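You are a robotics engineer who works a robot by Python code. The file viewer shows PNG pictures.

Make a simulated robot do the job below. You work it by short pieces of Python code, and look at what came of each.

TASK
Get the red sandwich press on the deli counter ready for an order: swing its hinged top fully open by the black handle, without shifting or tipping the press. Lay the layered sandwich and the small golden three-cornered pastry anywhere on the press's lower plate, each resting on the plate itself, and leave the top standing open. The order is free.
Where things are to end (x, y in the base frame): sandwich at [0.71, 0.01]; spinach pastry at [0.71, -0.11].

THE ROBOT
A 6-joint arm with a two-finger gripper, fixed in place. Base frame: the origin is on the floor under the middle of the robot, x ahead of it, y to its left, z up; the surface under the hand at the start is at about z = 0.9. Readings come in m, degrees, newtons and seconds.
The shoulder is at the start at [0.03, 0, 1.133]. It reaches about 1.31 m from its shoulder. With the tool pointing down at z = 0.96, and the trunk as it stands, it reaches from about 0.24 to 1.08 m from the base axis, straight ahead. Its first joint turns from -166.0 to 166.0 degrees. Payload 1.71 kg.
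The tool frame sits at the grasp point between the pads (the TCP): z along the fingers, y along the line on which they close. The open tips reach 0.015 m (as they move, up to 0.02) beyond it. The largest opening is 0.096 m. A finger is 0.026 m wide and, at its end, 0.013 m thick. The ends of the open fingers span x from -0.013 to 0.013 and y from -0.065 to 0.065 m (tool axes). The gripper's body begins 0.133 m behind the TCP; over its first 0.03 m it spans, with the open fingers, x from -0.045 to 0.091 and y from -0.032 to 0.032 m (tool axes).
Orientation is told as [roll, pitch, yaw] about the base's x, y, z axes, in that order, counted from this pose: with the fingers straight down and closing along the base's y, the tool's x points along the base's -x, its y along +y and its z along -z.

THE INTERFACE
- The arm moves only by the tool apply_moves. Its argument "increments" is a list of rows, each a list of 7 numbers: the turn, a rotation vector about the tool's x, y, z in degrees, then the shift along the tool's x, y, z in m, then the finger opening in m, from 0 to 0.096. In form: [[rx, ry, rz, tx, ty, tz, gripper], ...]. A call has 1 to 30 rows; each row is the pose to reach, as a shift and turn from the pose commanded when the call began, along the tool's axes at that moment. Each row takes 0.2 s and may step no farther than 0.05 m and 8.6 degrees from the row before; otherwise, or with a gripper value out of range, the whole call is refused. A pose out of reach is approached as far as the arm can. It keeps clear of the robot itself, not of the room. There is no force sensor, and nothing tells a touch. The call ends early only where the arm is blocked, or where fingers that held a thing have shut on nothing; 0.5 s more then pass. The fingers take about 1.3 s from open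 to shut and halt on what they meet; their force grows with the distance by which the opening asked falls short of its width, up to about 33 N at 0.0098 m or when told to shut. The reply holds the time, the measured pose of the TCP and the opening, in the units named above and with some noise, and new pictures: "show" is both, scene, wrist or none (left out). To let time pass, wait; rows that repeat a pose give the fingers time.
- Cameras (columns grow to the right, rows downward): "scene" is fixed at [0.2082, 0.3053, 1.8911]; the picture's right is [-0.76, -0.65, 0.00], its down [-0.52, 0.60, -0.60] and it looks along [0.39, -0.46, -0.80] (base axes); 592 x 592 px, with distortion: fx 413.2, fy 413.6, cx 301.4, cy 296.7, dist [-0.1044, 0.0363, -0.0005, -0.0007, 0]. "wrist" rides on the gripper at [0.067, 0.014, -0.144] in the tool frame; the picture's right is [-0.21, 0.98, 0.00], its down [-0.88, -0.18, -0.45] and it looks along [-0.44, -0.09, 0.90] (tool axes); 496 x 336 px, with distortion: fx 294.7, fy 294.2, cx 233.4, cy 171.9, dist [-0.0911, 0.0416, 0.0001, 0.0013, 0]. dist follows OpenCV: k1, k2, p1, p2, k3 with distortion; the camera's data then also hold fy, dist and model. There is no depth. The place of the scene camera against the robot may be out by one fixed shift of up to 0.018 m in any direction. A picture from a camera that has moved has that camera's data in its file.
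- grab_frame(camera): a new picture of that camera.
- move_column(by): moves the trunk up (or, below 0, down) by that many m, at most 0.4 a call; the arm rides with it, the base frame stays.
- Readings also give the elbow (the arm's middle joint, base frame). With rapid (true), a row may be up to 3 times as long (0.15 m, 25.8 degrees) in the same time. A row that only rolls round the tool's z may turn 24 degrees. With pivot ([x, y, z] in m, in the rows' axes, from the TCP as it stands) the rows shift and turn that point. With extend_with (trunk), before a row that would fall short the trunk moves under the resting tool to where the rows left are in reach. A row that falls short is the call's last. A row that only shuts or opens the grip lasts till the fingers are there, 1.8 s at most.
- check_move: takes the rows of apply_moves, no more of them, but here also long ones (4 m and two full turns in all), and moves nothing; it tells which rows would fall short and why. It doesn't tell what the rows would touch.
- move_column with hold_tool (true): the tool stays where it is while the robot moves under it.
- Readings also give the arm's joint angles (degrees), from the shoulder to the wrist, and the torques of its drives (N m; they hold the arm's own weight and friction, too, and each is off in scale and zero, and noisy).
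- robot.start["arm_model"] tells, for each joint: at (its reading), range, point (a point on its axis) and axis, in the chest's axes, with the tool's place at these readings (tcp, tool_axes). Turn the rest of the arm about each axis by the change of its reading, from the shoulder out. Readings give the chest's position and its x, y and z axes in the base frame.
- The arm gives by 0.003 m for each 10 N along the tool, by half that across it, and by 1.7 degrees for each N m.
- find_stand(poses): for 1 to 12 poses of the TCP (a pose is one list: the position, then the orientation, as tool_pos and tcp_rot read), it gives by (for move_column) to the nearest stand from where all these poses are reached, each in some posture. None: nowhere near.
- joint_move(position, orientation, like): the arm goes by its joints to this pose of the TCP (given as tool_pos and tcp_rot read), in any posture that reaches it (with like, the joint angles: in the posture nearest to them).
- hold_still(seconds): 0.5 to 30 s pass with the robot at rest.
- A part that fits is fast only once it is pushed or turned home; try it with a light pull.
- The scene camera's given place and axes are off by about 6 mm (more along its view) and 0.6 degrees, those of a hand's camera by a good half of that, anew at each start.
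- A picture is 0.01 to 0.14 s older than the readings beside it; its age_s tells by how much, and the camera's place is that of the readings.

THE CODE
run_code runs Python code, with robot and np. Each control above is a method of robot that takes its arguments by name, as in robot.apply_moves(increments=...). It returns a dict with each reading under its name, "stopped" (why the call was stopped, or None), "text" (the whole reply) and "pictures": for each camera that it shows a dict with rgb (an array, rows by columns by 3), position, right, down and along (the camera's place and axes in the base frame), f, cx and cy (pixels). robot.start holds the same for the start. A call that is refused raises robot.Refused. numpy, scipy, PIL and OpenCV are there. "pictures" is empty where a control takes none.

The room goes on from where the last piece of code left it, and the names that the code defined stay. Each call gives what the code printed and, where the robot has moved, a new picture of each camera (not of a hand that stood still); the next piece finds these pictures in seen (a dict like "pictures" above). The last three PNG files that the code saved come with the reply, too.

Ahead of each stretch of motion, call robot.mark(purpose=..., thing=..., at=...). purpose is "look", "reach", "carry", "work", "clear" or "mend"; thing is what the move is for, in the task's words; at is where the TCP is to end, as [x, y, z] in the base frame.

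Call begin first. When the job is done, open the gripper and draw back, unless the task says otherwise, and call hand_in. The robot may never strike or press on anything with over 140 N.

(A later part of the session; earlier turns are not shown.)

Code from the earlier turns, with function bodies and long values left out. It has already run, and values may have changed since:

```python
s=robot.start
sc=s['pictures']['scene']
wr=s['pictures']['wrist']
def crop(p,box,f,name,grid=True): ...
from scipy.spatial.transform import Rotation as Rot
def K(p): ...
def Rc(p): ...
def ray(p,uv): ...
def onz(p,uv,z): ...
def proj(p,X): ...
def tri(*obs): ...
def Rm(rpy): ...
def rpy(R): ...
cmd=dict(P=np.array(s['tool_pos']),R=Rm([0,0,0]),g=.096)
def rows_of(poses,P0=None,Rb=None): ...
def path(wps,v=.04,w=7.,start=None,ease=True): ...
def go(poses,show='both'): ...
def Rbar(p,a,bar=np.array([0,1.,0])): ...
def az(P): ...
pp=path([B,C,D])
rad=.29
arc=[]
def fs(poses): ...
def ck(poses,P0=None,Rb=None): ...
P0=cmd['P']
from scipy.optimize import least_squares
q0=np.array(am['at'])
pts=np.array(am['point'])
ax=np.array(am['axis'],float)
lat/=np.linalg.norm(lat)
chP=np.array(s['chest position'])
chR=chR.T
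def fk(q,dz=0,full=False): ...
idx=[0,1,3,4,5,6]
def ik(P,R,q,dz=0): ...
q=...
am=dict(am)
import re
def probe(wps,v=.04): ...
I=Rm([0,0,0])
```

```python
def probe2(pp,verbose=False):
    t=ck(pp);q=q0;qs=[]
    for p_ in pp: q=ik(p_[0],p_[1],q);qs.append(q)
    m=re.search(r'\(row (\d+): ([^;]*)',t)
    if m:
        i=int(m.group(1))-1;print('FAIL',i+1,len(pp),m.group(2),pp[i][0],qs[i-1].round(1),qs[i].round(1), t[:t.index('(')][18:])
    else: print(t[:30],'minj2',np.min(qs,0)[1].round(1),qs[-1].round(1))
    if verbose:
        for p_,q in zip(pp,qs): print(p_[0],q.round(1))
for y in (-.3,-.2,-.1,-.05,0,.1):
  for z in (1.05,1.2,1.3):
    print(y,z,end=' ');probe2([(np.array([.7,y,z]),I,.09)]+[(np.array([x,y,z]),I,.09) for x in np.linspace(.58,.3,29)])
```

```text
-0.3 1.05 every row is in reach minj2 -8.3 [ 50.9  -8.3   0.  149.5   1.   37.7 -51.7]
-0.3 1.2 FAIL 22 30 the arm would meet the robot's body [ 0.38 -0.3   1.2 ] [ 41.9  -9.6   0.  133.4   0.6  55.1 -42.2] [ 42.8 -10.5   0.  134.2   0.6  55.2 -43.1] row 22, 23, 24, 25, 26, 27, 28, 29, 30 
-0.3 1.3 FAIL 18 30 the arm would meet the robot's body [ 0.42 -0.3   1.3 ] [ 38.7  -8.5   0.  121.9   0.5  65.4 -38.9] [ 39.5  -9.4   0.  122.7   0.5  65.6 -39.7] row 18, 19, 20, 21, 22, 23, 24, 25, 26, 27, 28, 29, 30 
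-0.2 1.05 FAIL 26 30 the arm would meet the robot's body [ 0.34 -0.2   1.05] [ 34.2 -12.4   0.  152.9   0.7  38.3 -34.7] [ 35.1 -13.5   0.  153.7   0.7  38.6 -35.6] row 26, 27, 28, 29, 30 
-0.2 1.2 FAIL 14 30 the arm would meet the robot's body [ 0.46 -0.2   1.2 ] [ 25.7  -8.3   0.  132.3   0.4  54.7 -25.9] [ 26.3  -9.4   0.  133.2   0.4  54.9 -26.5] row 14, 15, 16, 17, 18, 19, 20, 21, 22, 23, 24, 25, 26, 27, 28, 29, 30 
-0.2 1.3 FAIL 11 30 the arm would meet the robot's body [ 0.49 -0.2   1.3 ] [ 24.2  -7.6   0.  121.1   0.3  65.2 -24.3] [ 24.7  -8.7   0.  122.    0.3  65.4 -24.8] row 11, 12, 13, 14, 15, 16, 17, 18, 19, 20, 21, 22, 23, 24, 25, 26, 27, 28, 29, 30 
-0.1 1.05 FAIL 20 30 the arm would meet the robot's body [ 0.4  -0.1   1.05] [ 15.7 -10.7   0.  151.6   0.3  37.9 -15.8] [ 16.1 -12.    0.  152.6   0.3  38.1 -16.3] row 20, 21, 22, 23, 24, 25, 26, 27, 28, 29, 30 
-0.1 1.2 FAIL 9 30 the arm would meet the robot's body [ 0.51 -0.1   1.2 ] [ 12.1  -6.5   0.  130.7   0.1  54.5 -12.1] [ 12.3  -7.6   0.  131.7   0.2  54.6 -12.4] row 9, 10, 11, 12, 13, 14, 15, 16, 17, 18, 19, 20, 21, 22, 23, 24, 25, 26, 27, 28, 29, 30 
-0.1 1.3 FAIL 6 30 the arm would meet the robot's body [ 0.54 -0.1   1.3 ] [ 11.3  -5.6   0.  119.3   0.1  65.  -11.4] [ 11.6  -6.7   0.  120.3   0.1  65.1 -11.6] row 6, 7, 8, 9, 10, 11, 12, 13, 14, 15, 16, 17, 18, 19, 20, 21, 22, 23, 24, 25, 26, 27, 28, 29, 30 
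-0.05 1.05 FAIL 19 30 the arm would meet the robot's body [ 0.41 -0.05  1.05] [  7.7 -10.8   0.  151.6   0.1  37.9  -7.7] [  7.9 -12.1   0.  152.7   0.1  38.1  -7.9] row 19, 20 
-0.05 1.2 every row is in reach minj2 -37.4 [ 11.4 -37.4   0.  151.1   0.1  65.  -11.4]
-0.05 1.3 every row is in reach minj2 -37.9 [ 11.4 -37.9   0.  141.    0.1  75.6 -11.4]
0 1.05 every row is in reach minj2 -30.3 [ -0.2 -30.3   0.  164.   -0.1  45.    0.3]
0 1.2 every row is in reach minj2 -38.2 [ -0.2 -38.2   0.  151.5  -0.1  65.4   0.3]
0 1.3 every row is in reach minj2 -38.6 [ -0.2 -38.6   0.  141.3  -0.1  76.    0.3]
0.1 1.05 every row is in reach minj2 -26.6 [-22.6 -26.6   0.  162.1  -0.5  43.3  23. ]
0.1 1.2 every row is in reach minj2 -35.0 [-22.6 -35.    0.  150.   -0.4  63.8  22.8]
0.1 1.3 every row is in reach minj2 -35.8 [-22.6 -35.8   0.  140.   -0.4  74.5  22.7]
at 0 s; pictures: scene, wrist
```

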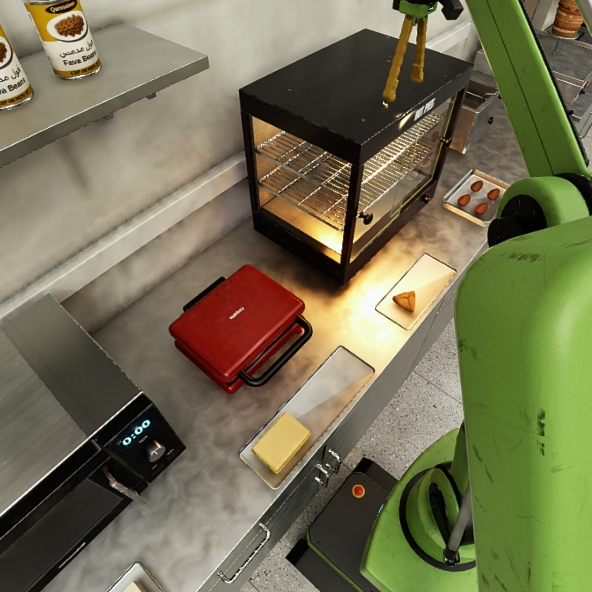

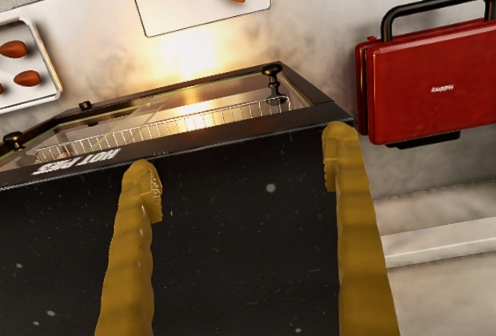

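```python
def az(P): return np.degrees(np.arctan2(P[1]-.0228,P[0]-.032))
def HB(P,p,g): P=np.array(P,float); return (P,Rbar(p,az(P)),g)
B=(np.array([.575,-.25,1.42]),Rm([0,0,45]),.085)
C=HB([.535,-.035,1.17],76,.07)
D=HB([.50,-.025,1.035],48,.06)
E=HB([.54,-.03,.985],38,.06)
p1=path([B]);p2=path([C],start=B);p3=path([D,E],start=C)
print(len(p1),len(p2),len(p3))
probe2(p1+p2+p3,True)
H=np.array([.83,-.03,.975])
arc=[HB(H+rad*np.array([-np.cos(np.radians(th+2)),0,np.sin(np.radians(th+2))]),38+th/110*17,.02) for th in np.linspace(0,110,17)]
probe2([B,C]+p3+arc,True)
```

```text
8 10 7
FAIL 13 25 the arm would meet the robot's body [ 0.555  -0.1425  1.295 ] [ 20.2  -3.4   0.  115.1   0.9  62.1 -82.9] [ 18.   -5.    0.  119.5   1.   57.7 -85.8] row 13, 14, 15, 16, 17, 18, 19, 20, 21, 22, 23, 24, 25 
[ 0.5804 -0.4558  1.4973] [ 41.1  18.7   0.   72.    0.5  88.2 -44.3]
[ 0.5796 -0.4241  1.4854] [ 39.3  15.8   0.   76.9   0.6  86.2 -48.9]
[ 0.5787 -0.3925  1.4735] [ 37.3  13.2   0.   81.4   0.6  84.4 -53.4]
[ 0.5779 -0.3608  1.4616] [ 35.3  10.8   0.   85.5   0.7  82.7 -57.8]
[ 0.5771 -0.3291  1.4497] [ 33.1   8.6   0.   89.2   0.7  81.2 -62.1]
[ 0.5762 -0.2975  1.4378] [ 30.8   6.7   0.   92.7   0.8  79.8 -66.2]
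[ 0.5754 -0.2658  1.4259] [ 28.3   4.9   0.   95.8   0.8  78.4 -70.2]
[ 0.575 -0.25   1.42 ] [ 27.    4.1   0.   97.3   0.8  77.8 -72.2]
[ 0.5728 -0.2381  1.4061] [ 26.1   2.9   0.  100.1   0.8  75.5 -73.8]
[ 0.5683 -0.2142  1.3783] [ 24.2   0.5   0.  105.4   0.8  71.  -76.9]
[ 0.5639 -0.1903  1.3506] [ 22.2  -1.6   0.  110.4   0.8  66.5 -79.9]
[ 0.5594 -0.1664  1.3228] [ 20.2  -3.4   0.  115.1   0.9  62.1 -82.9]
[ 0.555  -0.1425  1.295 ] [ 18.   -5.    0.  119.5   1.   57.7 -85.8]
[ 0.5506 -0.1186  1.2672] [ 15.7  -6.3   0.  123.7   1.1  53.3 -88.6]
[ 0.5461 -0.0947  1.2394] [ 13.3  -7.3   0.  127.7   1.2  48.9 -91.4]
[ 0.5417 -0.0708  1.2117] [ 10.9  -8.1   0.  131.4   1.4  44.4 -94.1]
[ 0.5372 -0.0469  1.1839] [  8.3  -8.5   0.  134.9   1.5  39.8 -96.7]
[ 0.535 -0.035  1.17 ] [  7.   -8.5   0.  136.6   1.6  37.5 -98. ]
[ 0.5241 -0.0323  1.1535] [  6.9 -10.8   0.  140.8   1.9  32.1 -98.2]
[ 0.5096 -0.0283  1.1211] [  6.7 -13.8   0.  148.1   3.1  21.  -99. ]
[ 0.5025 -0.0261  1.0896] [   6.6  -14.8    0.   154.3    7.4    9.3 -102.9]
[ 0.5002 -0.0252  1.0587] [  6.5 -13.7   0.  159.5 -19.8  -3.6 -75.3]
[ 0.501  -0.0251  1.0285] [  6.6 -10.2   0.  163.7  -4.5 -17.3 -90.4]
[ 0.5237 -0.0279  0.9993] [  6.6  -1.5   0.  164.4  -2.6 -32.5 -92.1]
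[ 0.54  -0.03   0.985] [  6.6   3.8   0.  163.7  -2.2 -39.9 -92.4]
FAIL 2 26 the arm would meet the robot's body [ 0.535 -0.035  1.17 ] [ 27.    4.1   0.   97.3   0.8  77.8 -72.2] [  7.   -8.5   0.  136.6   1.6  37.5 -98. ] row 2, 3, 4, 5, 6, 7, 8, 9, 10, 11, 12, 13, 14, 15, 16, 17, 18, 19, 20 
[ 0.575 -0.25   1.42 ] [ 27.    4.1   0.   97.3   0.8  77.8 -72.2]
[ 0.535 -0.035  1.17 ] [  7.   -8.5   0.  136.6   1.6  37.5 -98. ]
[ 0.5241 -0.0323  1.1535] [  6.9 -10.8   0.  140.8   1.9  32.1 -98.2]
[ 0.5096 -0.0283  1.1211] [  6.7 -13.8   0.  148.1   3.1  21.  -99. ]
[ 0.5025 -0.0261  1.0896] [   6.6  -14.8    0.   154.3    7.4    9.3 -102.9]
[ 0.5002 -0.0252  1.0587] [  6.5 -13.7   0.  159.5 -19.8  -3.6 -75.3]
[ 0.501  -0.0251  1.0285] [  6.6 -10.2   0.  163.7  -4.5 -17.3 -90.4]
[ 0.5237 -0.0279  0.9993] [  6.6  -1.5   0.  164.4  -2.6 -32.5 -92.1]
[ 0.54  -0.03   0.985] [  6.6   3.8   0.  163.7  -2.2 -39.9 -92.4]
[ 0.5402 -0.03    0.9851] [  6.6   3.8   0.  163.6  -2.2 -39.9 -92.4]
[ 0.5435 -0.03    1.0197] [  6.6  -2.2   0.  162.4  -2.6 -31.7 -91.9]
[ 0.5509 -0.03    1.0537] [  6.5  -6.6   0.  160.3  -3.3 -24.1 -91.1]
[ 0.5623 -0.03    1.0866] [  6.3  -9.4   0.  157.4  -4.4 -17.3 -89.9]
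[ 0.5776 -0.03    1.1178] [  6.1 -10.7   0.  153.8  -6.5 -11.3 -87.7]
[ 0.5965 -0.03    1.147 ] [  5.9 -10.8   0.  149.7 -11.5  -6.2 -82.5]
[ 0.6188 -0.03    1.1737] [  5.6  -9.8   0.  145.3 -35.   -2.  -58.9]
[ 0.6441 -0.03    1.1976] [   5.5   -7.9    0.   140.6 -147.2   -2.6   53.3]
[ 0.6721 -0.03    1.2182] [   5.2   -5.4    0.   135.6 -168.5   -6.    74.8]
[ 0.7023 -0.03    1.2354] [   4.9   -2.4    0.   130.5 -172.7   -9.1   79.2]
[ 0.7344 -0.03    1.2488] [   4.7    1.     0.   125.4 -174.6  -11.9   81.2]
[ 0.7679 -0.03    1.2583] [   4.5    4.7    0.   120.1 -175.6  -14.5   82.4]
[ 0.8022 -0.03    1.2637] [   4.2    8.6    0.   114.8 -176.3  -16.9   83.2]
[ 0.837  -0.03    1.2649] [   4.1   12.7    0.   109.5 -176.8  -19.1   83.8]
[ 0.8716 -0.03    1.262 ] [   3.9   17.     0.   104.2 -177.1  -21.2   84.3]
[ 0.9057 -0.03    1.255 ] [   3.7   21.3    0.    99.  -177.4  -23.1   84.6]
[ 0.9386 -0.03    1.2439] [   3.6   25.8    0.    93.8 -177.6  -24.9   84.9]
at 0 s; pictures: scene, wrist
```

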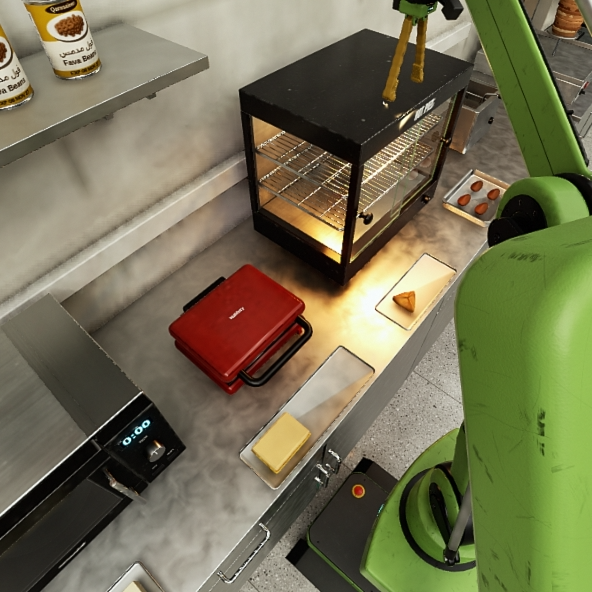

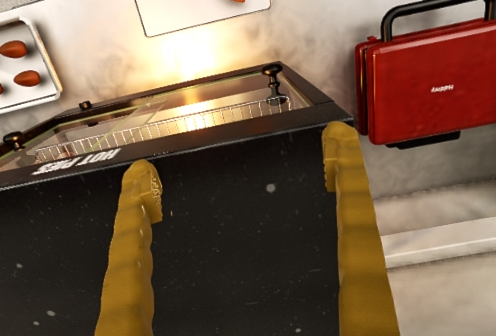

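```python
am=dict(s['arm_model'])
T=Rot.from_rotvec([0,.0149,0]).as_matrix()
chP=T@np.array(s['chest position']);chR=T@np.array(s['chest axes']).T
print(fk(q0))
def HB(P,p,g,bar=np.array([0,1.,0])):
    P=np.array(P,float);L=T.T@P;a=np.arctan2(L[1],L[0]-.031);p=np.radians(p)-.0149
    z=T@np.array([np.cos(p)*np.cos(a),np.cos(p)*np.sin(a),-np.sin(p)])
    y=np.cross(z,-bar);y/=np.linalg.norm(y); return (P,np.array([np.cross(y,z),y,z]).T,g)
for yy in (-.05,-.04,-.03,-.02):
    B=(np.array([.60,-.25,1.42]),Rm([0,0,45]),.085)
    C=HB([.60,yy,1.20],80,.07)
    D=HB([.505,yy,1.04],50,.06)
    E=HB([.54,yy,.985],38,.06)
    p1=path([B]);p2=path([C],start=B);p3=path([D,E],start=C)
    probe2(p1+p2+p3,yy==-.04)
    H=np.array([.83,yy,.975])
    arc=[HB(H+rad*np.array([-np.cos(np.radians(th+2)),0,np.sin(np.radians(th+2))]),38+th/110*17,.02) for th in np.linspace(0,110,17)]
    probe2([B,C]+p3+arc,yy==-.04)
```

```text
(array([ 0.5808, -0.4706,  1.5039]), array([[-1.    ,  0.0011, -0.0003],
       [ 0.0011,  1.    , -0.0009],
       [ 0.0003, -0.001 , -1.0001]]))
FAIL 24 25 joint 3 at its end (1 is at the shoulder) [ 0.5262 -0.05    0.9993] [  6.3 -10.4   0.  163.8  -0.4 -17.1 -94.3] [  6.   -2.1   0.  164.9  -0.2 -32.9 -93.8] row 24, 25 
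FAIL 9 27 joint 3 at its end (1 is at the shoulder) [ 0.5262 -0.05    0.9993] [  6.3 -10.4   0.  163.8  -0.4 -17.1 -94.3] [  6.   -2.1   0.  164.9  -0.2 -32.9 -93.8] row 9, 10, 11 
FAIL 24 25 joint 3 at its end (1 is at the shoulder) [ 0.5262 -0.04    0.9993] [  5.  -10.5   0.  163.9  -0.3 -17.1 -93.4] [  4.8  -2.2   0.  165.   -0.2 -32.9 -93. ] row 24, 25 
[ 0.5822 -0.4558  1.4973] [ 41.   18.9   0.   71.8   0.6  88.2 -44.2]
[ 0.5849 -0.4241  1.4854] [ 38.8  16.1   0.   76.7   0.5  86.1 -48.5]
[ 0.5877 -0.3925  1.4735] [ 36.5  13.6   0.   81.    0.5  84.3 -52.6]
[ 0.5904 -0.3608  1.4616] [ 34.1  11.3   0.   84.9   0.5  82.6 -56.6]
[ 0.5931 -0.3291  1.4497] [ 31.5   9.3   0.   88.5   0.5  81.  -60.5]
[ 0.5959 -0.2975  1.4378] [ 28.9   7.5   0.   91.8   0.4  79.5 -64.3]
[ 0.5986 -0.2658  1.4259] [ 26.1   6.    0.   94.7   0.4  78.1 -68. ]
[ 0.6  -0.25  1.42] [ 24.7   5.3   0.   96.1   0.4  77.4 -69.8]
[ 0.6    -0.2369  1.4062] [ 23.5   4.2   0.   98.7   0.3  75.2 -71.4]
[ 0.6    -0.2106  1.3787] [ 21.1   2.3   0.  103.5   0.3  71.  -74.6]
[ 0.6    -0.1844  1.3512] [ 18.7   0.7   0.  108.    0.2  66.8 -77.8]
[ 0.6    -0.1581  1.3237] [ 16.1  -0.6   0.  112.2   0.2  62.6 -80.8]
[ 0.6    -0.1319  1.2962] [ 13.6  -1.6   0.  116.1   0.1  58.4 -83.9]
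[ 0.6    -0.1056  1.2687] [ 10.9  -2.2   0.  119.7   0.1  54.2 -86.8]
[ 0.6    -0.0794  1.2412] [  8.2  -2.6   0.  123.1   0.1  50.  -89.8]
[ 0.6    -0.0531  1.2137] [  5.5  -2.6   0.  126.1   0.   45.8 -92.7]
[ 0.6  -0.04  1.2 ] [  4.2  -2.5   0.  127.6   0.   43.6 -94.1]
[ 0.5789 -0.04    1.1837] [  4.3  -5.6   0.  132.5  -0.2  39.  -94. ]
[ 0.546  -0.04    1.1515] [  4.5 -10.5   0.  141.2  -0.5  29.5 -93.8]
[ 0.5242 -0.04    1.1199] [  4.7 -13.7   0.  148.5  -0.8  19.6 -93.4]
[ 0.5115 -0.04    1.0889] [  4.8 -15.1   0.  154.7  -1.4   8.8 -92.7]
[ 0.5058 -0.04    1.0584] [  5.  -14.2   0.  159.9   1.3  -3.3 -95.3]
[ 0.507  -0.04    1.0284] [  5.  -10.5   0.  163.9  -0.3 -17.1 -93.4]
[ 0.5262 -0.04    0.9993] [  4.8  -2.2   0.  165.   -0.2 -32.9 -93. ]
[ 0.54  -0.04   0.985] [  4.7   3.1   0.  164.7  -0.1 -41.1 -92.8]
FAIL 9 27 joint 3 at its end (1 is at the shoulder) [ 0.5262 -0.04    0.9993] [  5.  -10.5   0.  163.9  -0.3 -17.1 -93.4] [  4.8  -2.2   0.  165.   -0.2 -32.9 -93. ] row 9, 10, 11 
[ 0.6  -0.25  1.42] [ 24.7   5.3   0.   96.1   0.4  77.4 -69.8]
[ 0.6  -0.04  1.2 ] [  4.2  -2.5   0.  127.6   0.   43.6 -94.1]
[ 0.5789 -0.04    1.1837] [  4.3  -5.6   0.  132.5  -0.2  39.  -94. ]
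[ 0.546  -0.04    1.1515] [  4.5 -10.5   0.  141.2  -0.5  29.5 -93.8]
[ 0.5242 -0.04    1.1199] [  4.7 -13.7   0.  148.5  -0.8  19.6 -93.4]
[ 0.5115 -0.04    1.0889] [  4.8 -15.1   0.  154.7  -1.4   8.8 -92.7]
[ 0.5058 -0.04    1.0584] [  5.  -14.2   0.  159.9   1.3  -3.3 -95.3]
[ 0.507  -0.04    1.0284] [  5.  -10.5   0.  163.9  -0.3 -17.1 -93.4]
[ 0.5262 -0.04    0.9993] [  4.8  -2.2   0.  165.   -0.2 -32.9 -93. ]
[ 0.54  -0.04   0.985] [  4.7   3.1   0.  164.7  -0.1 -41.1 -92.8]
[ 0.5402 -0.04    0.9851] [  4.7   3.1   0.  164.7  -0.1 -41.  -92.8]
[ 0.5435 -0.04    1.0197] [  4.6  -3.2   0.  163.6  -0.1 -32.6 -92.8]
[ 0.5509 -0.04    1.0537] [  4.6  -7.9   0.  161.5  -0.1 -24.8 -92.8]
[ 0.5623 -0.04    1.0866] [  4.5 -10.8   0.  158.6  -0.1 -17.9 -92.8]
[ 0.5776 -0.04    1.1178] [  4.4 -12.3   0.  155.1  -0.2 -11.9 -92.7]
[ 0.5965 -0.04    1.147 ] [  4.2 -12.4   0.  151.   -0.3  -6.7 -92.6]
[ 0.6188 -0.04    1.1737] [  4.  -11.4   0.  146.6  -0.7  -2.2 -92.1]
[ 0.6441 -0.04    1.1976] [  3.9  -9.6   0.  142.    0.7   1.7 -93.4]
[ 0.6721 -0.04    1.2182] [  3.7  -7.1   0.  137.1   0.2   5.2 -92.9]
[ 0.7023 -0.04    1.2354] [  3.5  -4.2   0.  132.1   0.1   8.3 -92.7]
[ 0.7344 -0.04    1.2488] [  3.4  -0.8   0.  127.    0.1  11.1 -92.6]
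[ 0.7679 -0.04    1.2583] [  3.2   2.9   0.  121.8   0.1  13.7 -92.5]
[ 0.8022 -0.04    1.2637] [  3.1   6.8   0.  116.6   0.   16.  -92.4]
[ 0.837  -0.04    1.2649] [  2.9  10.9   0.  111.4   0.   18.2 -92.3]
[ 0.8716 -0.04    1.262 ] [  2.8  15.1   0.  106.2   0.   20.2 -92.2]
[ 0.9057 -0.04    1.255 ] [  2.7  19.5   0.  101.1   0.   22.  -92.2]
[ 0.9386 -0.04    1.2439] [  2.6  23.8   0.   96.1   0.   23.8 -92.1]
FAIL 24 25 joint 3 at its end (1 is at the shoulder) [ 0.5262 -0.03    0.9993] [  3.8 -10.6   0.  163.9  -0.3 -17.  -92.5] [  3.6  -2.3   0.  165.1  -0.1 -32.9 -92.3] row 24, 25 
FAIL 9 27 joint 3 at its end (1 is at the shoulder) [ 0.5262 -0.03    0.9993] [  3.8 -10.6   0.  163.9  -0.3 -17.  -92.5] [  3.6  -2.3   0.  165.1  -0.1 -32.9 -92.3] row 9, 10, 11 
FAIL 24 25 joint 3 at its end (1 is at the shoulder) [ 0.5262 -0.02    0.9993] [  2.6 -10.7   0.  164.   -0.2 -17.  -91.7] [  2.4  -2.4   0.  165.2  -0.1 -32.9 -91.5] row 24, 25 
FAIL 9 27 joint 3 at its end (1 is at the shoulder) [ 0.5262 -0.02    0.9993] [  2.6 -10.7   0.  164.   -0.2 -17.  -91.7] [  2.4  -2.4   0.  165.2  -0.1 -32.9 -91.5] row 9, 10, 11
at 0 s; pictures: scene, wrist
```

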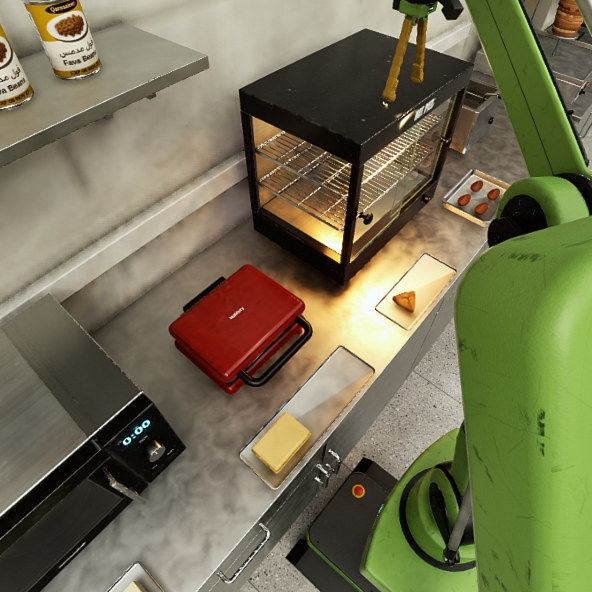

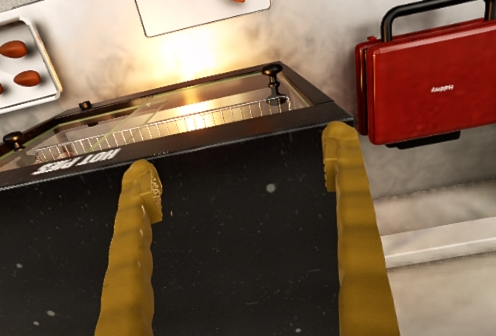

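```python
B=(np.array([.60,-.235,1.40]),Rm([0,0,48]),.085)
robot.mark(purpose='reach',thing='black handle of the sandwich press',at=[.54,-.045,.985])
r=go(path([B]))
wB=r['pictures']['wrist'];sB=r['pictures']['scene'];rB=r
wB=robot.grab_frame(camera='wrist')['pictures']['wrist']
crop(wB,(0,0,496,336),3,'a.png')
```

```text
t: 2.7
tool_pos: [0.5978, -0.2328, 1.3986]
tcp_rot: [-0.1, 0.2, 47.9]
opening: 0.0857
joint angles: [23.0, 3.5, 0.0, 86.3, 0.0, 89.1, -70.9]
joint torques: [-1.04, -19.81, -0.89, -15.59, -0.09, -0.12, 0.53]
elbow: [0.0574, -0.0135, 1.6284]
joints allow a turn about the tool's z of: [240.0, -100.0]
trunk travel left (down, up): [-0.3, 0.09]
chest position: [0.0186, 0.0004, 1.1323]
chest axes: [[0.9999, 0.0, -0.0155], [0.0, 1.0, 0.0], [0.0155, 0.0, 0.9999]]
cmd [ 0.6   -0.235  1.4  ] [ 0.  0. 48.] err [-0.0022  0.0022 -0.0014] [-0.2155  0.0597 -0.0998]
at 3 s; pictures: scene, wrist, a.png
```

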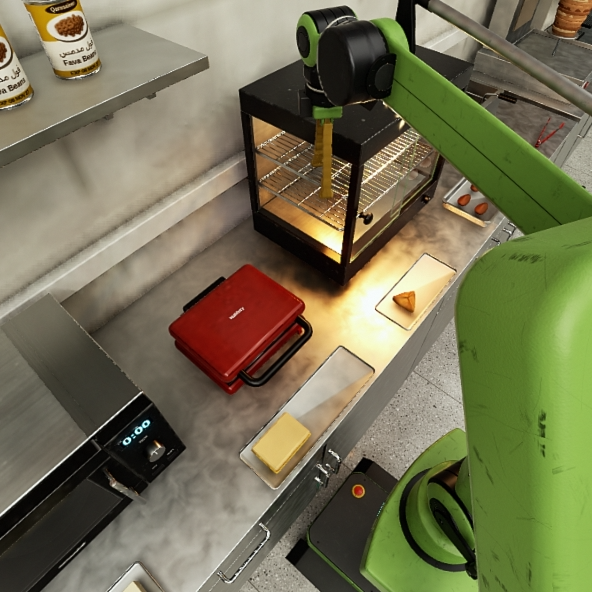

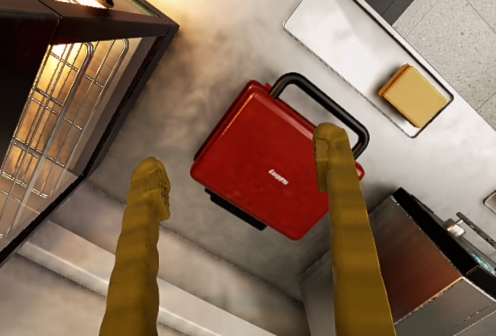

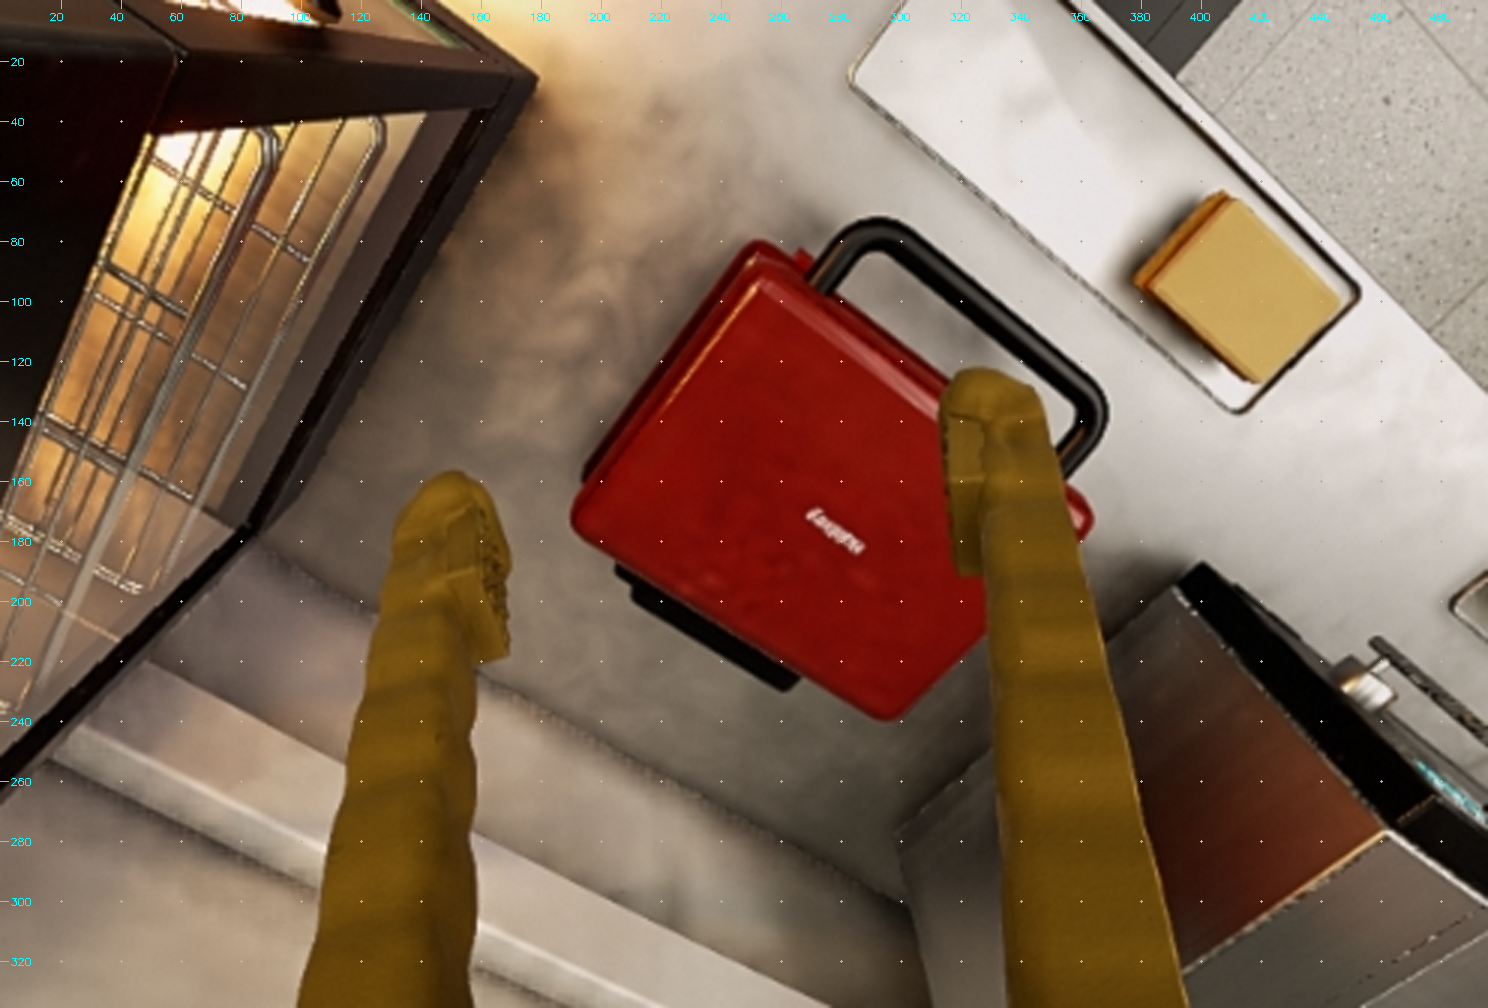

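```python
crop(wB,(180,60,380,250),6,'a.png')
crop(wB,(360,45,470,150),9,'b.png')
crop(sB,(290,0,400,210),5,'c.png')
for cx in (.53,.55,.57,.59):
  for pg in (45,):
    yy=-.045
    C=HB([cx,yy,1.17],72,.07);D=HB([.505,yy,1.04],52,.06);E=HB([.54,yy,.985],pg,.06)
    print(cx,pg,ck(path([C])+path([D,E],start=C)))
for pg in (38,40,42,45):
    H=np.array([.83,yy,.975])
    arc=[HB(H+rad*np.array([-np.cos(np.radians(th+2)),0,np.sin(np.radians(th+2))]),pg+th/110*(55-pg),.02) for th in np.linspace(0,120,17)]
    print(pg,ck([C,D]+arc))
```

```text
0.53 45 would fall short: row 5, 6, 7, 8, 9, 10, 11, 12, 13, 14, 15 (row 5: the arm would meet the robot's body; short by 0.033 m and 5.0 degrees; the last pose is in reach with the trunk moved by -0.05 m; with extend_with the robot looks for a place from which the rows are in reach)
0.55 45 would fall short: row 5, 6, 7, 8, 9, 10, 11, 12, 13, 14, 15, 16 (row 5: the arm would meet the robot's body; short by 0.015 m and 2.0 degrees; the last pose is in reach with the trunk moved by -0.05 m; with extend_with the robot looks for a place from which the rows are in reach)
0.57 45 would fall short: row 6, 7, 8, 9, 10, 11, 12, 13, 14, 15, 16 (row 6: the arm would meet the robot's body; short by 0.019 m and 3.0 degrees; the last pose is in reach with the trunk moved by -0.05 m; with extend_with the robot looks for a place from which the rows are in reach)
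0.59 45 every row is in reach
38 would fall short: row 3 (row 3: joint 3 at its end (1 is at the shoulder); short by 0.019 m and 4.0 degrees; another posture of the arm reaches the last pose; with extend_with the robot looks for a place from which the rows are in reach)
40 would fall short: row 3 (row 3: joint 3 at its end (1 is at the shoulder); short by 0.015 m and 3.0 degrees; another posture of the arm reaches the last pose; with extend_with the robot looks for a place from which the rows are in reach)
42 would fall short: row 3 (row 3: joint 3 at its end (1 is at the shoulder); short by 0.011 m and 2.0 degrees; another posture of the arm reaches the last pose; with extend_with the robot looks for a place from which the rows are in reach)
45 every row is in reach
at 3 s; pictures: scene, wrist, a.png, b.png, c.png
```

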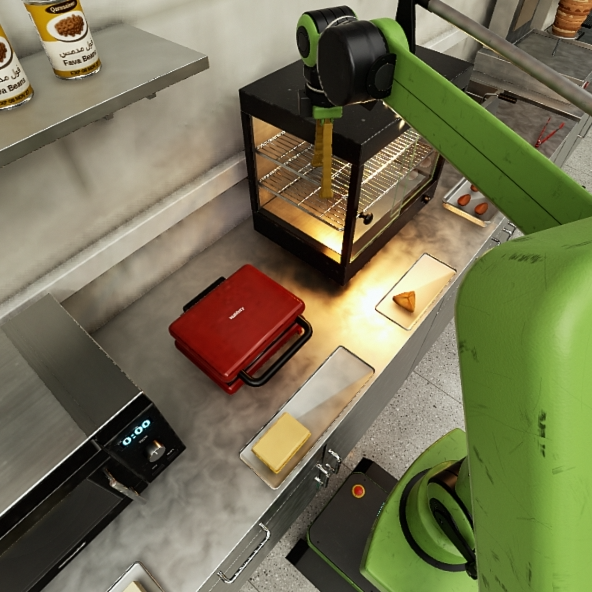

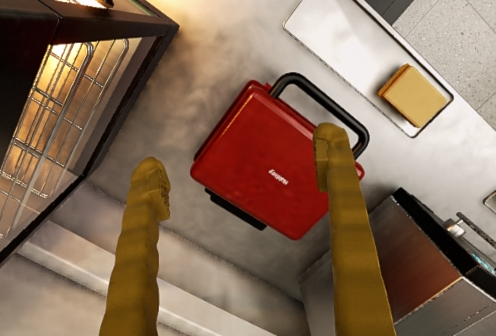

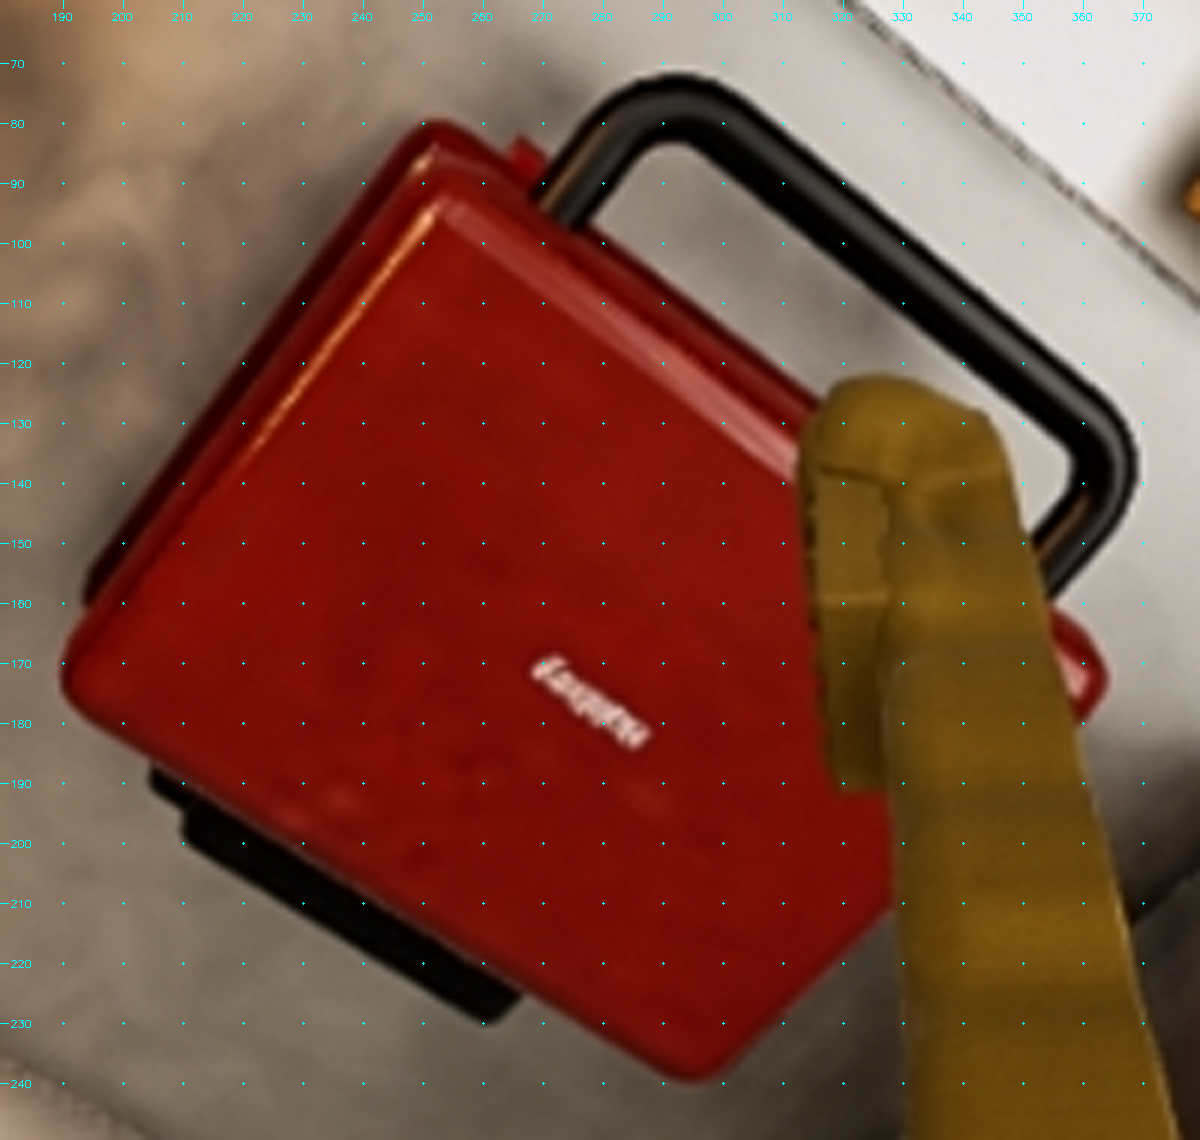

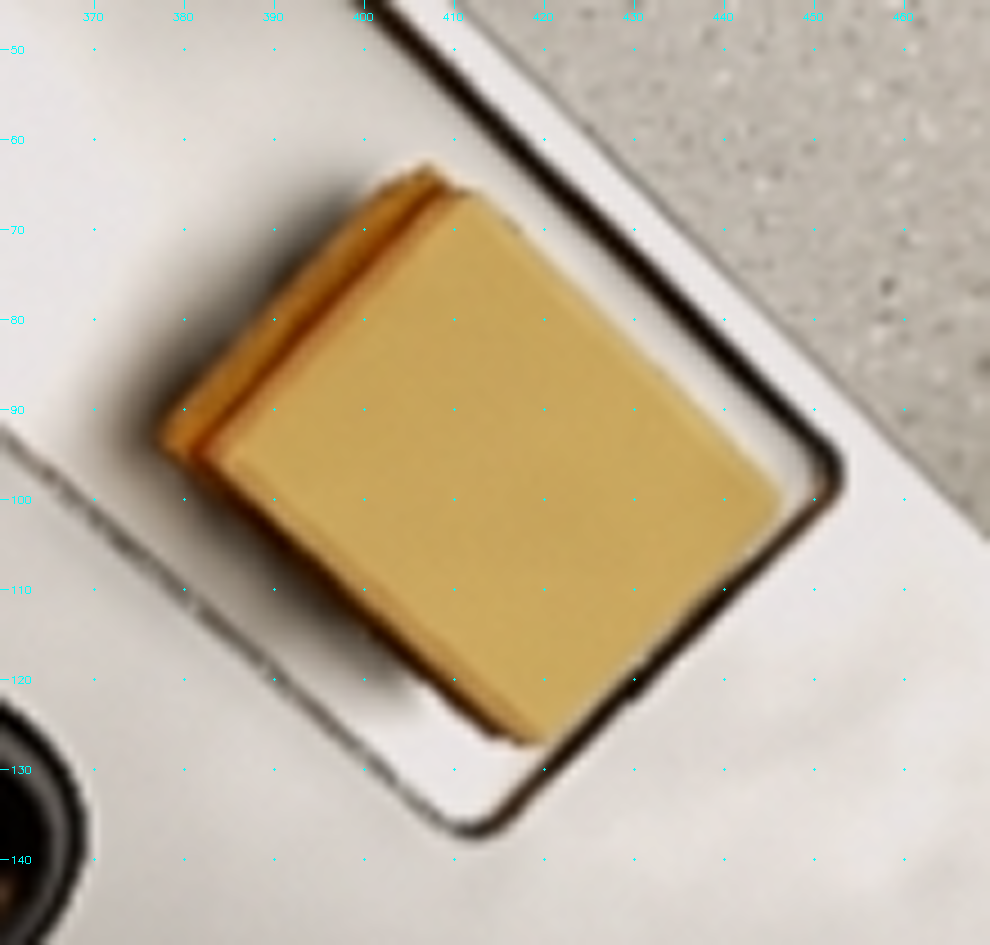

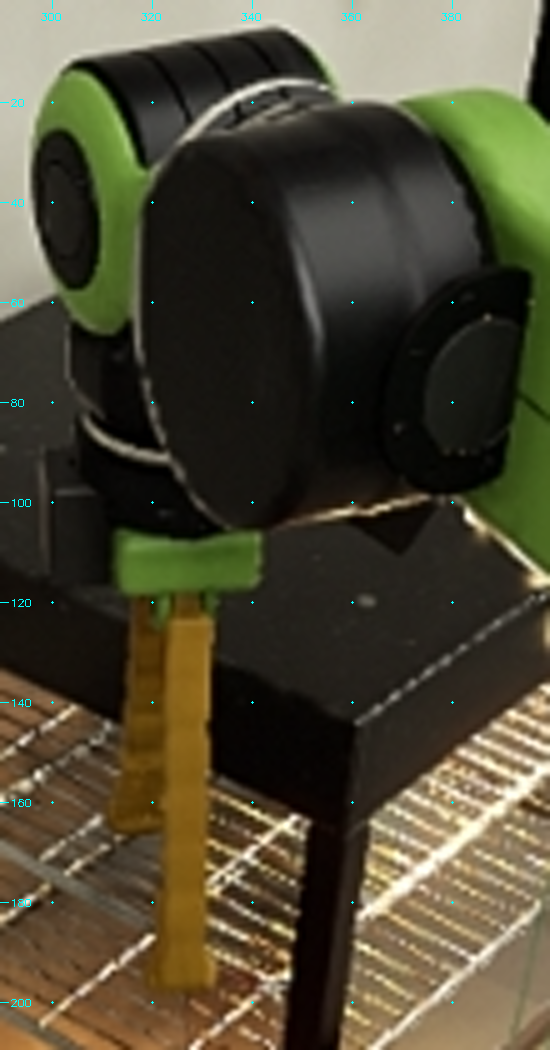

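```python
for pg in (15,20,25,30,35,40):
    E=HB([.54,-.045,.985],pg,.06);D=(E[0]-E[1][:,2]*.04,E[1],.06)
    arc=[HB(H+rad*np.array([-np.cos(np.radians(th+2)),0,np.sin(np.radians(th+2))]),pg+th/110*(55-pg),.02) for th in np.linspace(0,120,8)]
    print(pg,fs([E]),fs([D,E]),fs([D]+arc),fs([D]+arc+[([.435,.1,.915],Rm([0,0,90])),([.44,-.45,.915],Rm([0,0,0]))]))
views={'s':sc,'w0':wr,'wB':wB}
obs={
'logo':{'s':(236.3,312.5),'w0':(441.8,88),'wB':(278,176.4)},
'knob':{'s':(299.5,331),'w0':(371,37.5),'wB':(267.5,85)},
'topR':{'s':(300.5,302.5),'w0':(373.7,53),'wB':(252.8,93.5)},
'topL':{'s':(226,374.3),'wB':(359,173)},
'rootR':{'s':(297,317.5),'w0':(386,41),'wB':(273,95.5)},
'cabtop':{'s':(361,144.5),'w0':(353,118)},
'cabbot':{'s':(343,286),'w0':(279,60.5),'wB':(179.5,26.5)},
'cabknob':{'s':(368,218),'w0':(271.5,68.5)},
't2a':{'s':(375,308),'w0':(269,8)},'t2b':{'s':(425,252.5),'w0':(146.5,36)},
't1a':{'s':(340,345.3),'wB':(283.3,25)},
't1c':{'s':(274,488.8),'wB':(452.5,97.3)},
't1d':{'s':(239.3,454),'wB':(412,137)},
'sp1':{'s':(363,119.5),'w0':(270.5,187.5)},
'sa':{'s':(285,411.3),'wB':(384,95.5)},'sb':{'s':(310.5,433),'wB':(411.5,66)},'sc':{'s':(276,469),'wB':(446.5,99.7)},'sd':{'s':(251.3,448),'wB':(419.5,127)},
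'mw':{'s':(186,447),'wB':(401,187)},
}
def tipsof(r,dy=.0085,dz=.016):
    P=np.array(r['tool_pos']);R=Rm(r['tcp_rot']);return [P+R@np.array([0,k*(r['opening']/2+dy),dz]) for k in (1,-1)]
known=[('s',tipsof(s)[0],(388.5,98.5)),('s',tipsof(s)[1],(417,80.5)),('s',tipsof(rB)[0],(326,196)),('s',tipsof(rB)[1],(317.5,164.5))]
def adj(p,d):
    q=dict(p);R=Rc(p);q['position']=np.array(p['position'])+R@d[:3];R2=R@Rot.from_rotvec(d[3:]).as_matrix()
    q['right'],q['down'],q['along']=R2.T;return q
cal={}
def bundle(show=True):
    names=list(obs);wn=[v for v in views if v[0]=='w']
    X0=np.array([tri(*[(views[v],uv) for v,uv in obs[n].items()])[0] for n in names])
    def cams(x):
        c={v:adj(views[v],x[:6]) for v in views if v[0]=='s'}
        for i,v in enumerate(wn): c[v]=adj(views[v],x[6:12]+x[12+6*i:18+6*i])
        return c
    n0=12+6*len(wn)
    sig=np.r_[[.011]*3,[np.radians(.45)]*3,[.002,.002,.003],[np.radians(.25)]*3,np.tile(np.r_[[.0006]*3,[np.radians(.1)]*3],len(wn))]
    def f(x):
        c=cams(x);X=x[n0:].reshape(-1,3);e=[x[:n0]/sig]
        for i,n in enumerate(names):
            for v,uv in obs[n].items(): e.append((proj(c[v],X[i])[0]-uv)/.7)
        for v,Xk,uv in known: e.append((proj(c[v],Xk)[0]-uv)/1.)
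        return np.concatenate(e)
    o=least_squares(f,np.r_[np.zeros(n0),X0.ravel()],loss='soft_l1',x_scale=.003)
    cal['s']=o.x[:6];cal['w']=o.x[6:12];cal['c']=c=cams(o.x);X=o.x[n0:].reshape(-1,3);cal['X']=dict(zip(names,X))
    print('scene',o.x[:3],np.degrees(o.x[3:6]),'wrist',o.x[6:9],np.degrees(o.x[9:12]))
    if show:
        for i,n in enumerate(names): print(n,X[i],[round(float(np.linalg.norm(proj(c[v],X[i])[0]-uv)),1) for v,uv in obs[n].items()])
        print([(proj(c[v],Xk)[0]-uv).round(1) for v,Xk,uv in known])
bundle()
```

```text
15 by: None by: None by: None by: None
20 by: None by: None by: None by: None
25 by: -0.2 by: None by: None by: None
30 by: -0.2 by: -0.2 by: -0.2 by: -0.2
35 by: -0.1 by: -0.2 by: -0.2 by: -0.2
40 by: -0.1 by: -0.1 by: -0.1 by: -0.1
scene [ 0.0116  0.0057 -0.003 ] [-0.2135  0.4219 -0.1277] wrist [-0.0007 -0.0007  0.0006] [ 0.0211 -0.1324 -0.1594]
logo [ 0.7075 -0.0477  1.0228] [0.1, 0.4, 0.6]
knob [ 0.5883 -0.158   0.9267] [0.3, 0.5, 0.7]
topR [ 0.6103 -0.1866  1.0092] [0.2, 0.2, 0.3]
topL [0.6072 0.0862 1.0091] [0.2, 0.2]
rootR [ 0.5935 -0.1526  0.9925] [0.2, 0.5, 0.8]
cabtop [ 0.6033 -0.3701  1.3945] [0.3, 0.1]
cabbot [ 0.6003 -0.3684  0.9137] [0.6, 0.5, 1.0]
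cabknob [ 0.5789 -0.4137  1.1699] [0.2, 0.1]
t2a [ 0.4831 -0.3737  0.9032] [0.2, 0.1]
t2b [ 0.4818 -0.6609  0.911 ] [0.1, 0.1]
t1a [ 0.4806 -0.2039  0.9097] [0.6, 0.3]
t1c [0.3653 0.1869 0.9093] [0.3, 0.3]
t1d [0.4797 0.1841 0.9117] [0.3, 0.3]
sp1 [ 0.6566 -0.4528  1.3972] [0.2, 0.1]
sa [0.4601 0.0436 0.9415] [0.2, 0.2]
sb [0.3839 0.0452 0.9369] [1.4, 0.7]
sc [0.3851 0.157  0.9418] [0.2, 0.1]
sd [0.4588 0.1592 0.9409] [0.4, 0.4]
mw [0.5812 0.2571 0.9235] [0.4, 0.4]
[array([-0.3,  0.2]), array([-0.1, -0.3]), array([0.2, 0.6]), array([ 0.6, -0.1])]
at 3 s; pictures: scene, wrist
```

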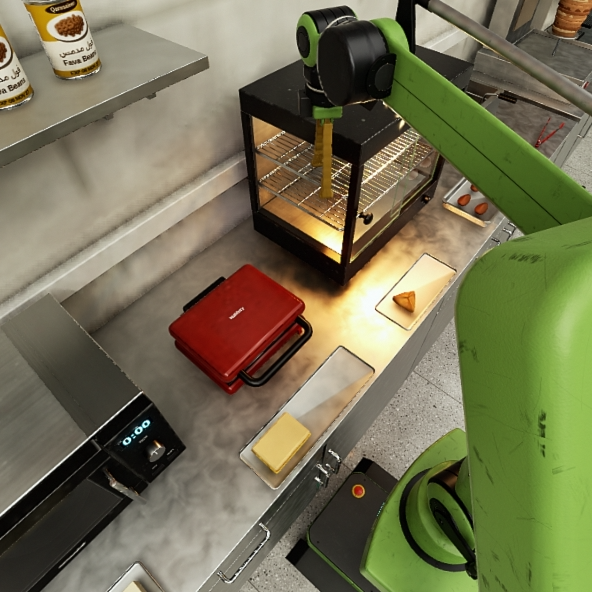

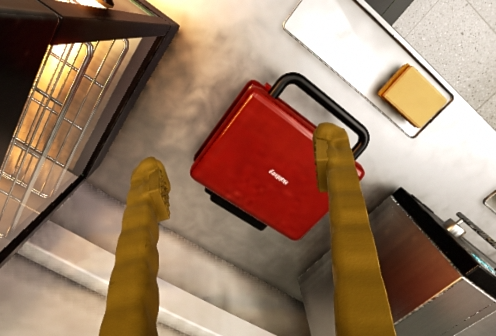

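```python
from scipy.ndimage import map_coordinates
def edges_across(p,a,b,n=9,half=10,ch=None):
    im=p['rgb'].astype(float); g=im.max(2) if ch is None else im[...,ch]
    a=np.array(a,float);b=np.array(b,float);t=(b-a)/np.linalg.norm(b-a);nr=np.array([-t[1],t[0]]);out=[]
    for u in np.linspace(0,1,n):
        c=a+(b-a)*u;ss=np.arange(-half,half+.01,.1);v=map_coordinates(g,[c[1]+ss*nr[1],c[0]+ss*nr[0]],order=1,mode='nearest')
        lo=v.min();i0=np.argmax(v<(v[:10].mean()+lo)/2);i1=len(v)-1-np.argmax(v[::-1]<(v[-10:].mean()+lo)/2)
        out+= [c+ss[i0]*nr,c+ss[i1]*nr]
    return out
c=cal['c']
baro={'s':edges_across(sc,(266,375),(303,339),half=8),'wB':edges_across(wB,(305,84),(354,124),half=9),'w0':edges_across(wr,(400,10),(408,8.3),n=3,half=8)}
def fitbar(baro,x0=(.54,.985,0,.01)):
    c=cal['c']
    def f(x):
        A=np.array([x[0],-.048,x[1]]);u=np.array([x[2],1,0]);e=[]
        for v,l in baro.items():
            for uv in l:
                o,d=ray(c[v],uv);n=np.cross(d,u);n/=np.linalg.norm(n);e.append((abs((A-o)@n)-x[3])/np.linalg.norm(A-o)*c[v]['f'])
        return e
    o=least_squares(f,x0,loss='soft_l1',x_scale=.003);print('bar x,z,slope,r',o.x,np.std(o.fun));return o.x
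fitbar(baro)
print('hingeR',tri((c['s'],(222,276.5)),(c['w0'],(400.5,148.3)),(c['wB'],(210,199.5))))
print('hingeL',tri((c['s'],(182.8,307.3)),(c['w0'],(459,137.5)),(c['wB'],(261,229.8))))
print('knuckleR',tri((c['w0'],(387.5,146.7)),(c['wB'],(204.7,190.5))))
for z in (.96,.97,.98,.99): print(z,onz(c['wB'],(204.7,190.5),z),onz(c['w0'],(387.5,146.7),z),onz(c['s'],(181,313.5),z))
print('backR',tri((c['s'],(247.5,263.6)),(c['w0'],(372,143)),(c['wB'],(190,174))))
print('backL',tri((c['s'],(168.5,327)),(c['wB'],(295,239.7))))
print('wall',onz(c['s'],(92,335),.9),onz(c['s'],(250,216),.9),onz(c['wB'],(160,224),.9))
up=lambda L,dz=.2:[(np.array(q[0])+[0.0155*dz,0,dz],q[1],q[2]) for q in L]
for dz in (.15,.2):
  for pg in (30,33,36):
    yy=-.045
    C=HB([.6,yy,1.14],72,.07);E=HB([.535,yy,.985],pg,.06);D=HB([.505,yy,1.025],pg+8,.06)
    arc=[HB(H+.295*np.array([-np.cos(np.radians(th+2)),0,np.sin(np.radians(th+2))]),pg+th/110*(55-pg),.02) for th in np.linspace(0,120,12)]
    print(dz,pg,ck(path(up([C],dz))+up(path([D,E],start=C)+arc,dz)))
print(ck(up([C,HB([.45,.08,1.05],90,.09),([.42,.1,.915],Rm([0,0,90]),.09),([.42,.1,1.02],Rm([0,0,90]),.09),([.71,.01,1.02],Rm([0,0,90]),.09),([.69,0,1.08],Rm([0,0,90]),.09),([.52,-.22,1.05],Rm([0,0,40]),.09),([.43,-.45,1.0],I,.09),([.43,-.45,.915],I,.09)])))
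```

```text
bar x,z,slope,r [ 0.5417  0.9855 -0.0016  0.0101] 0.13979210618093124
hingeR (array([ 0.846 , -0.1184,  0.9946]), [0.0018, 0.0015, 0.0021])
hingeL (array([0.846 , 0.0235, 0.994 ]), [0.0009, 0.0021, 0.0022])
knuckleR (array([ 0.8507, -0.1347,  0.9653]), [0.0005, 0.0005])
0.96 [ 0.8541 -0.1333  0.96  ] [ 0.8529 -0.1323  0.96  ] [0.8571 0.0301 0.96  ]
0.97 [ 0.8487 -0.1357  0.97  ] [ 0.8479 -0.1371  0.97  ] [0.85  0.033 0.97 ]
0.98 [ 0.8434 -0.1381  0.98  ] [ 0.8429 -0.1418  0.98  ] [0.8429 0.036  0.98  ]
0.99 [ 0.8381 -0.1405  0.99  ] [ 0.838  -0.1466  0.99  ] [0.8358 0.0389 0.99  ]
backR (array([ 0.8134, -0.1912,  1.0082]), [0.0007, 0.0013, 0.0008])
backL (array([0.8134, 0.0929, 1.0102]), [0.0002, 0.0002])
wall [1.0362 0.2313 0.9   ] [ 1.0429 -0.4154  0.9   ] [ 1.0449 -0.1589  0.9   ]
0.15 30 would fall short: row 6, 7, 8, 9, 10, 11, 12, 13, 14, 15, 16, 17, 18, 19, 20, 21, 22, 23, 24 (row 6: the arm would meet the robot's body; short by 0.022 m and 5.0 degrees; another posture of the arm reaches the last pose; with extend_with the robot looks for a place from which the rows are in reach)
0.15 33 would fall short: row 6, 7, 8, 9, 10, 11, 12, 13, 14, 15, 16, 17, 18, 19, 20, 21, 22 (row 6: the arm would meet the robot's body; short by 0.022 m and 5.0 degrees; another posture of the arm reaches the last pose; with extend_with the robot looks for a place from which the rows are in reach)
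0.15 36 would fall short: row 6, 7, 8, 9, 10, 11, 12, 13, 14, 15, 16, 17, 18, 19, 20, 21, 22 (row 6: the arm would meet the robot's body; short by 0.022 m and 5.0 degrees; another posture of the arm reaches the last pose; with extend_with the robot looks for a place from which the rows are in reach)
0.2 30 would fall short: row 6, 7, 8, 9, 10, 11, 12, 13, 14, 15, 16, 17, 18, 19, 20, 21, 22, 23, 24 (row 6: the arm would meet the robot's body; short by 0.025 m and 6.0 degrees; another posture of the arm reaches the last pose; with extend_with the robot looks for a place from which the rows are in reach)
0.2 33 would fall short: row 6, 7, 8, 9, 10, 11, 12, 13, 14, 15, 16, 17, 18, 19, 20, 21, 22 (row 6: the arm would meet the robot's body; short by 0.025 m and 6.0 degrees; another posture of the arm reaches the last pose; with extend_with the robot looks for a place from which the rows are in reach)
0.2 36 would fall short: row 6, 7, 8, 9, 10, 11, 12, 13, 14, 15, 16, 17, 18, 19, 20, 21, 22 (row 6: the arm would meet the robot's body; short by 0.025 m and 6.0 degrees; another posture of the arm reaches the last pose; with extend_with the robot looks for a place from which the rows are in reach)
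would fall short: row 1, 2, 3, 4, 5 (row 1: the arm would meet the robot's body; short by 0.068 m and 16.0 degrees; another posture of the arm reaches the last pose; with extend_with the robot looks for a place from which the rows are in reach)
at 3 s; pictures: scene, wrist
```

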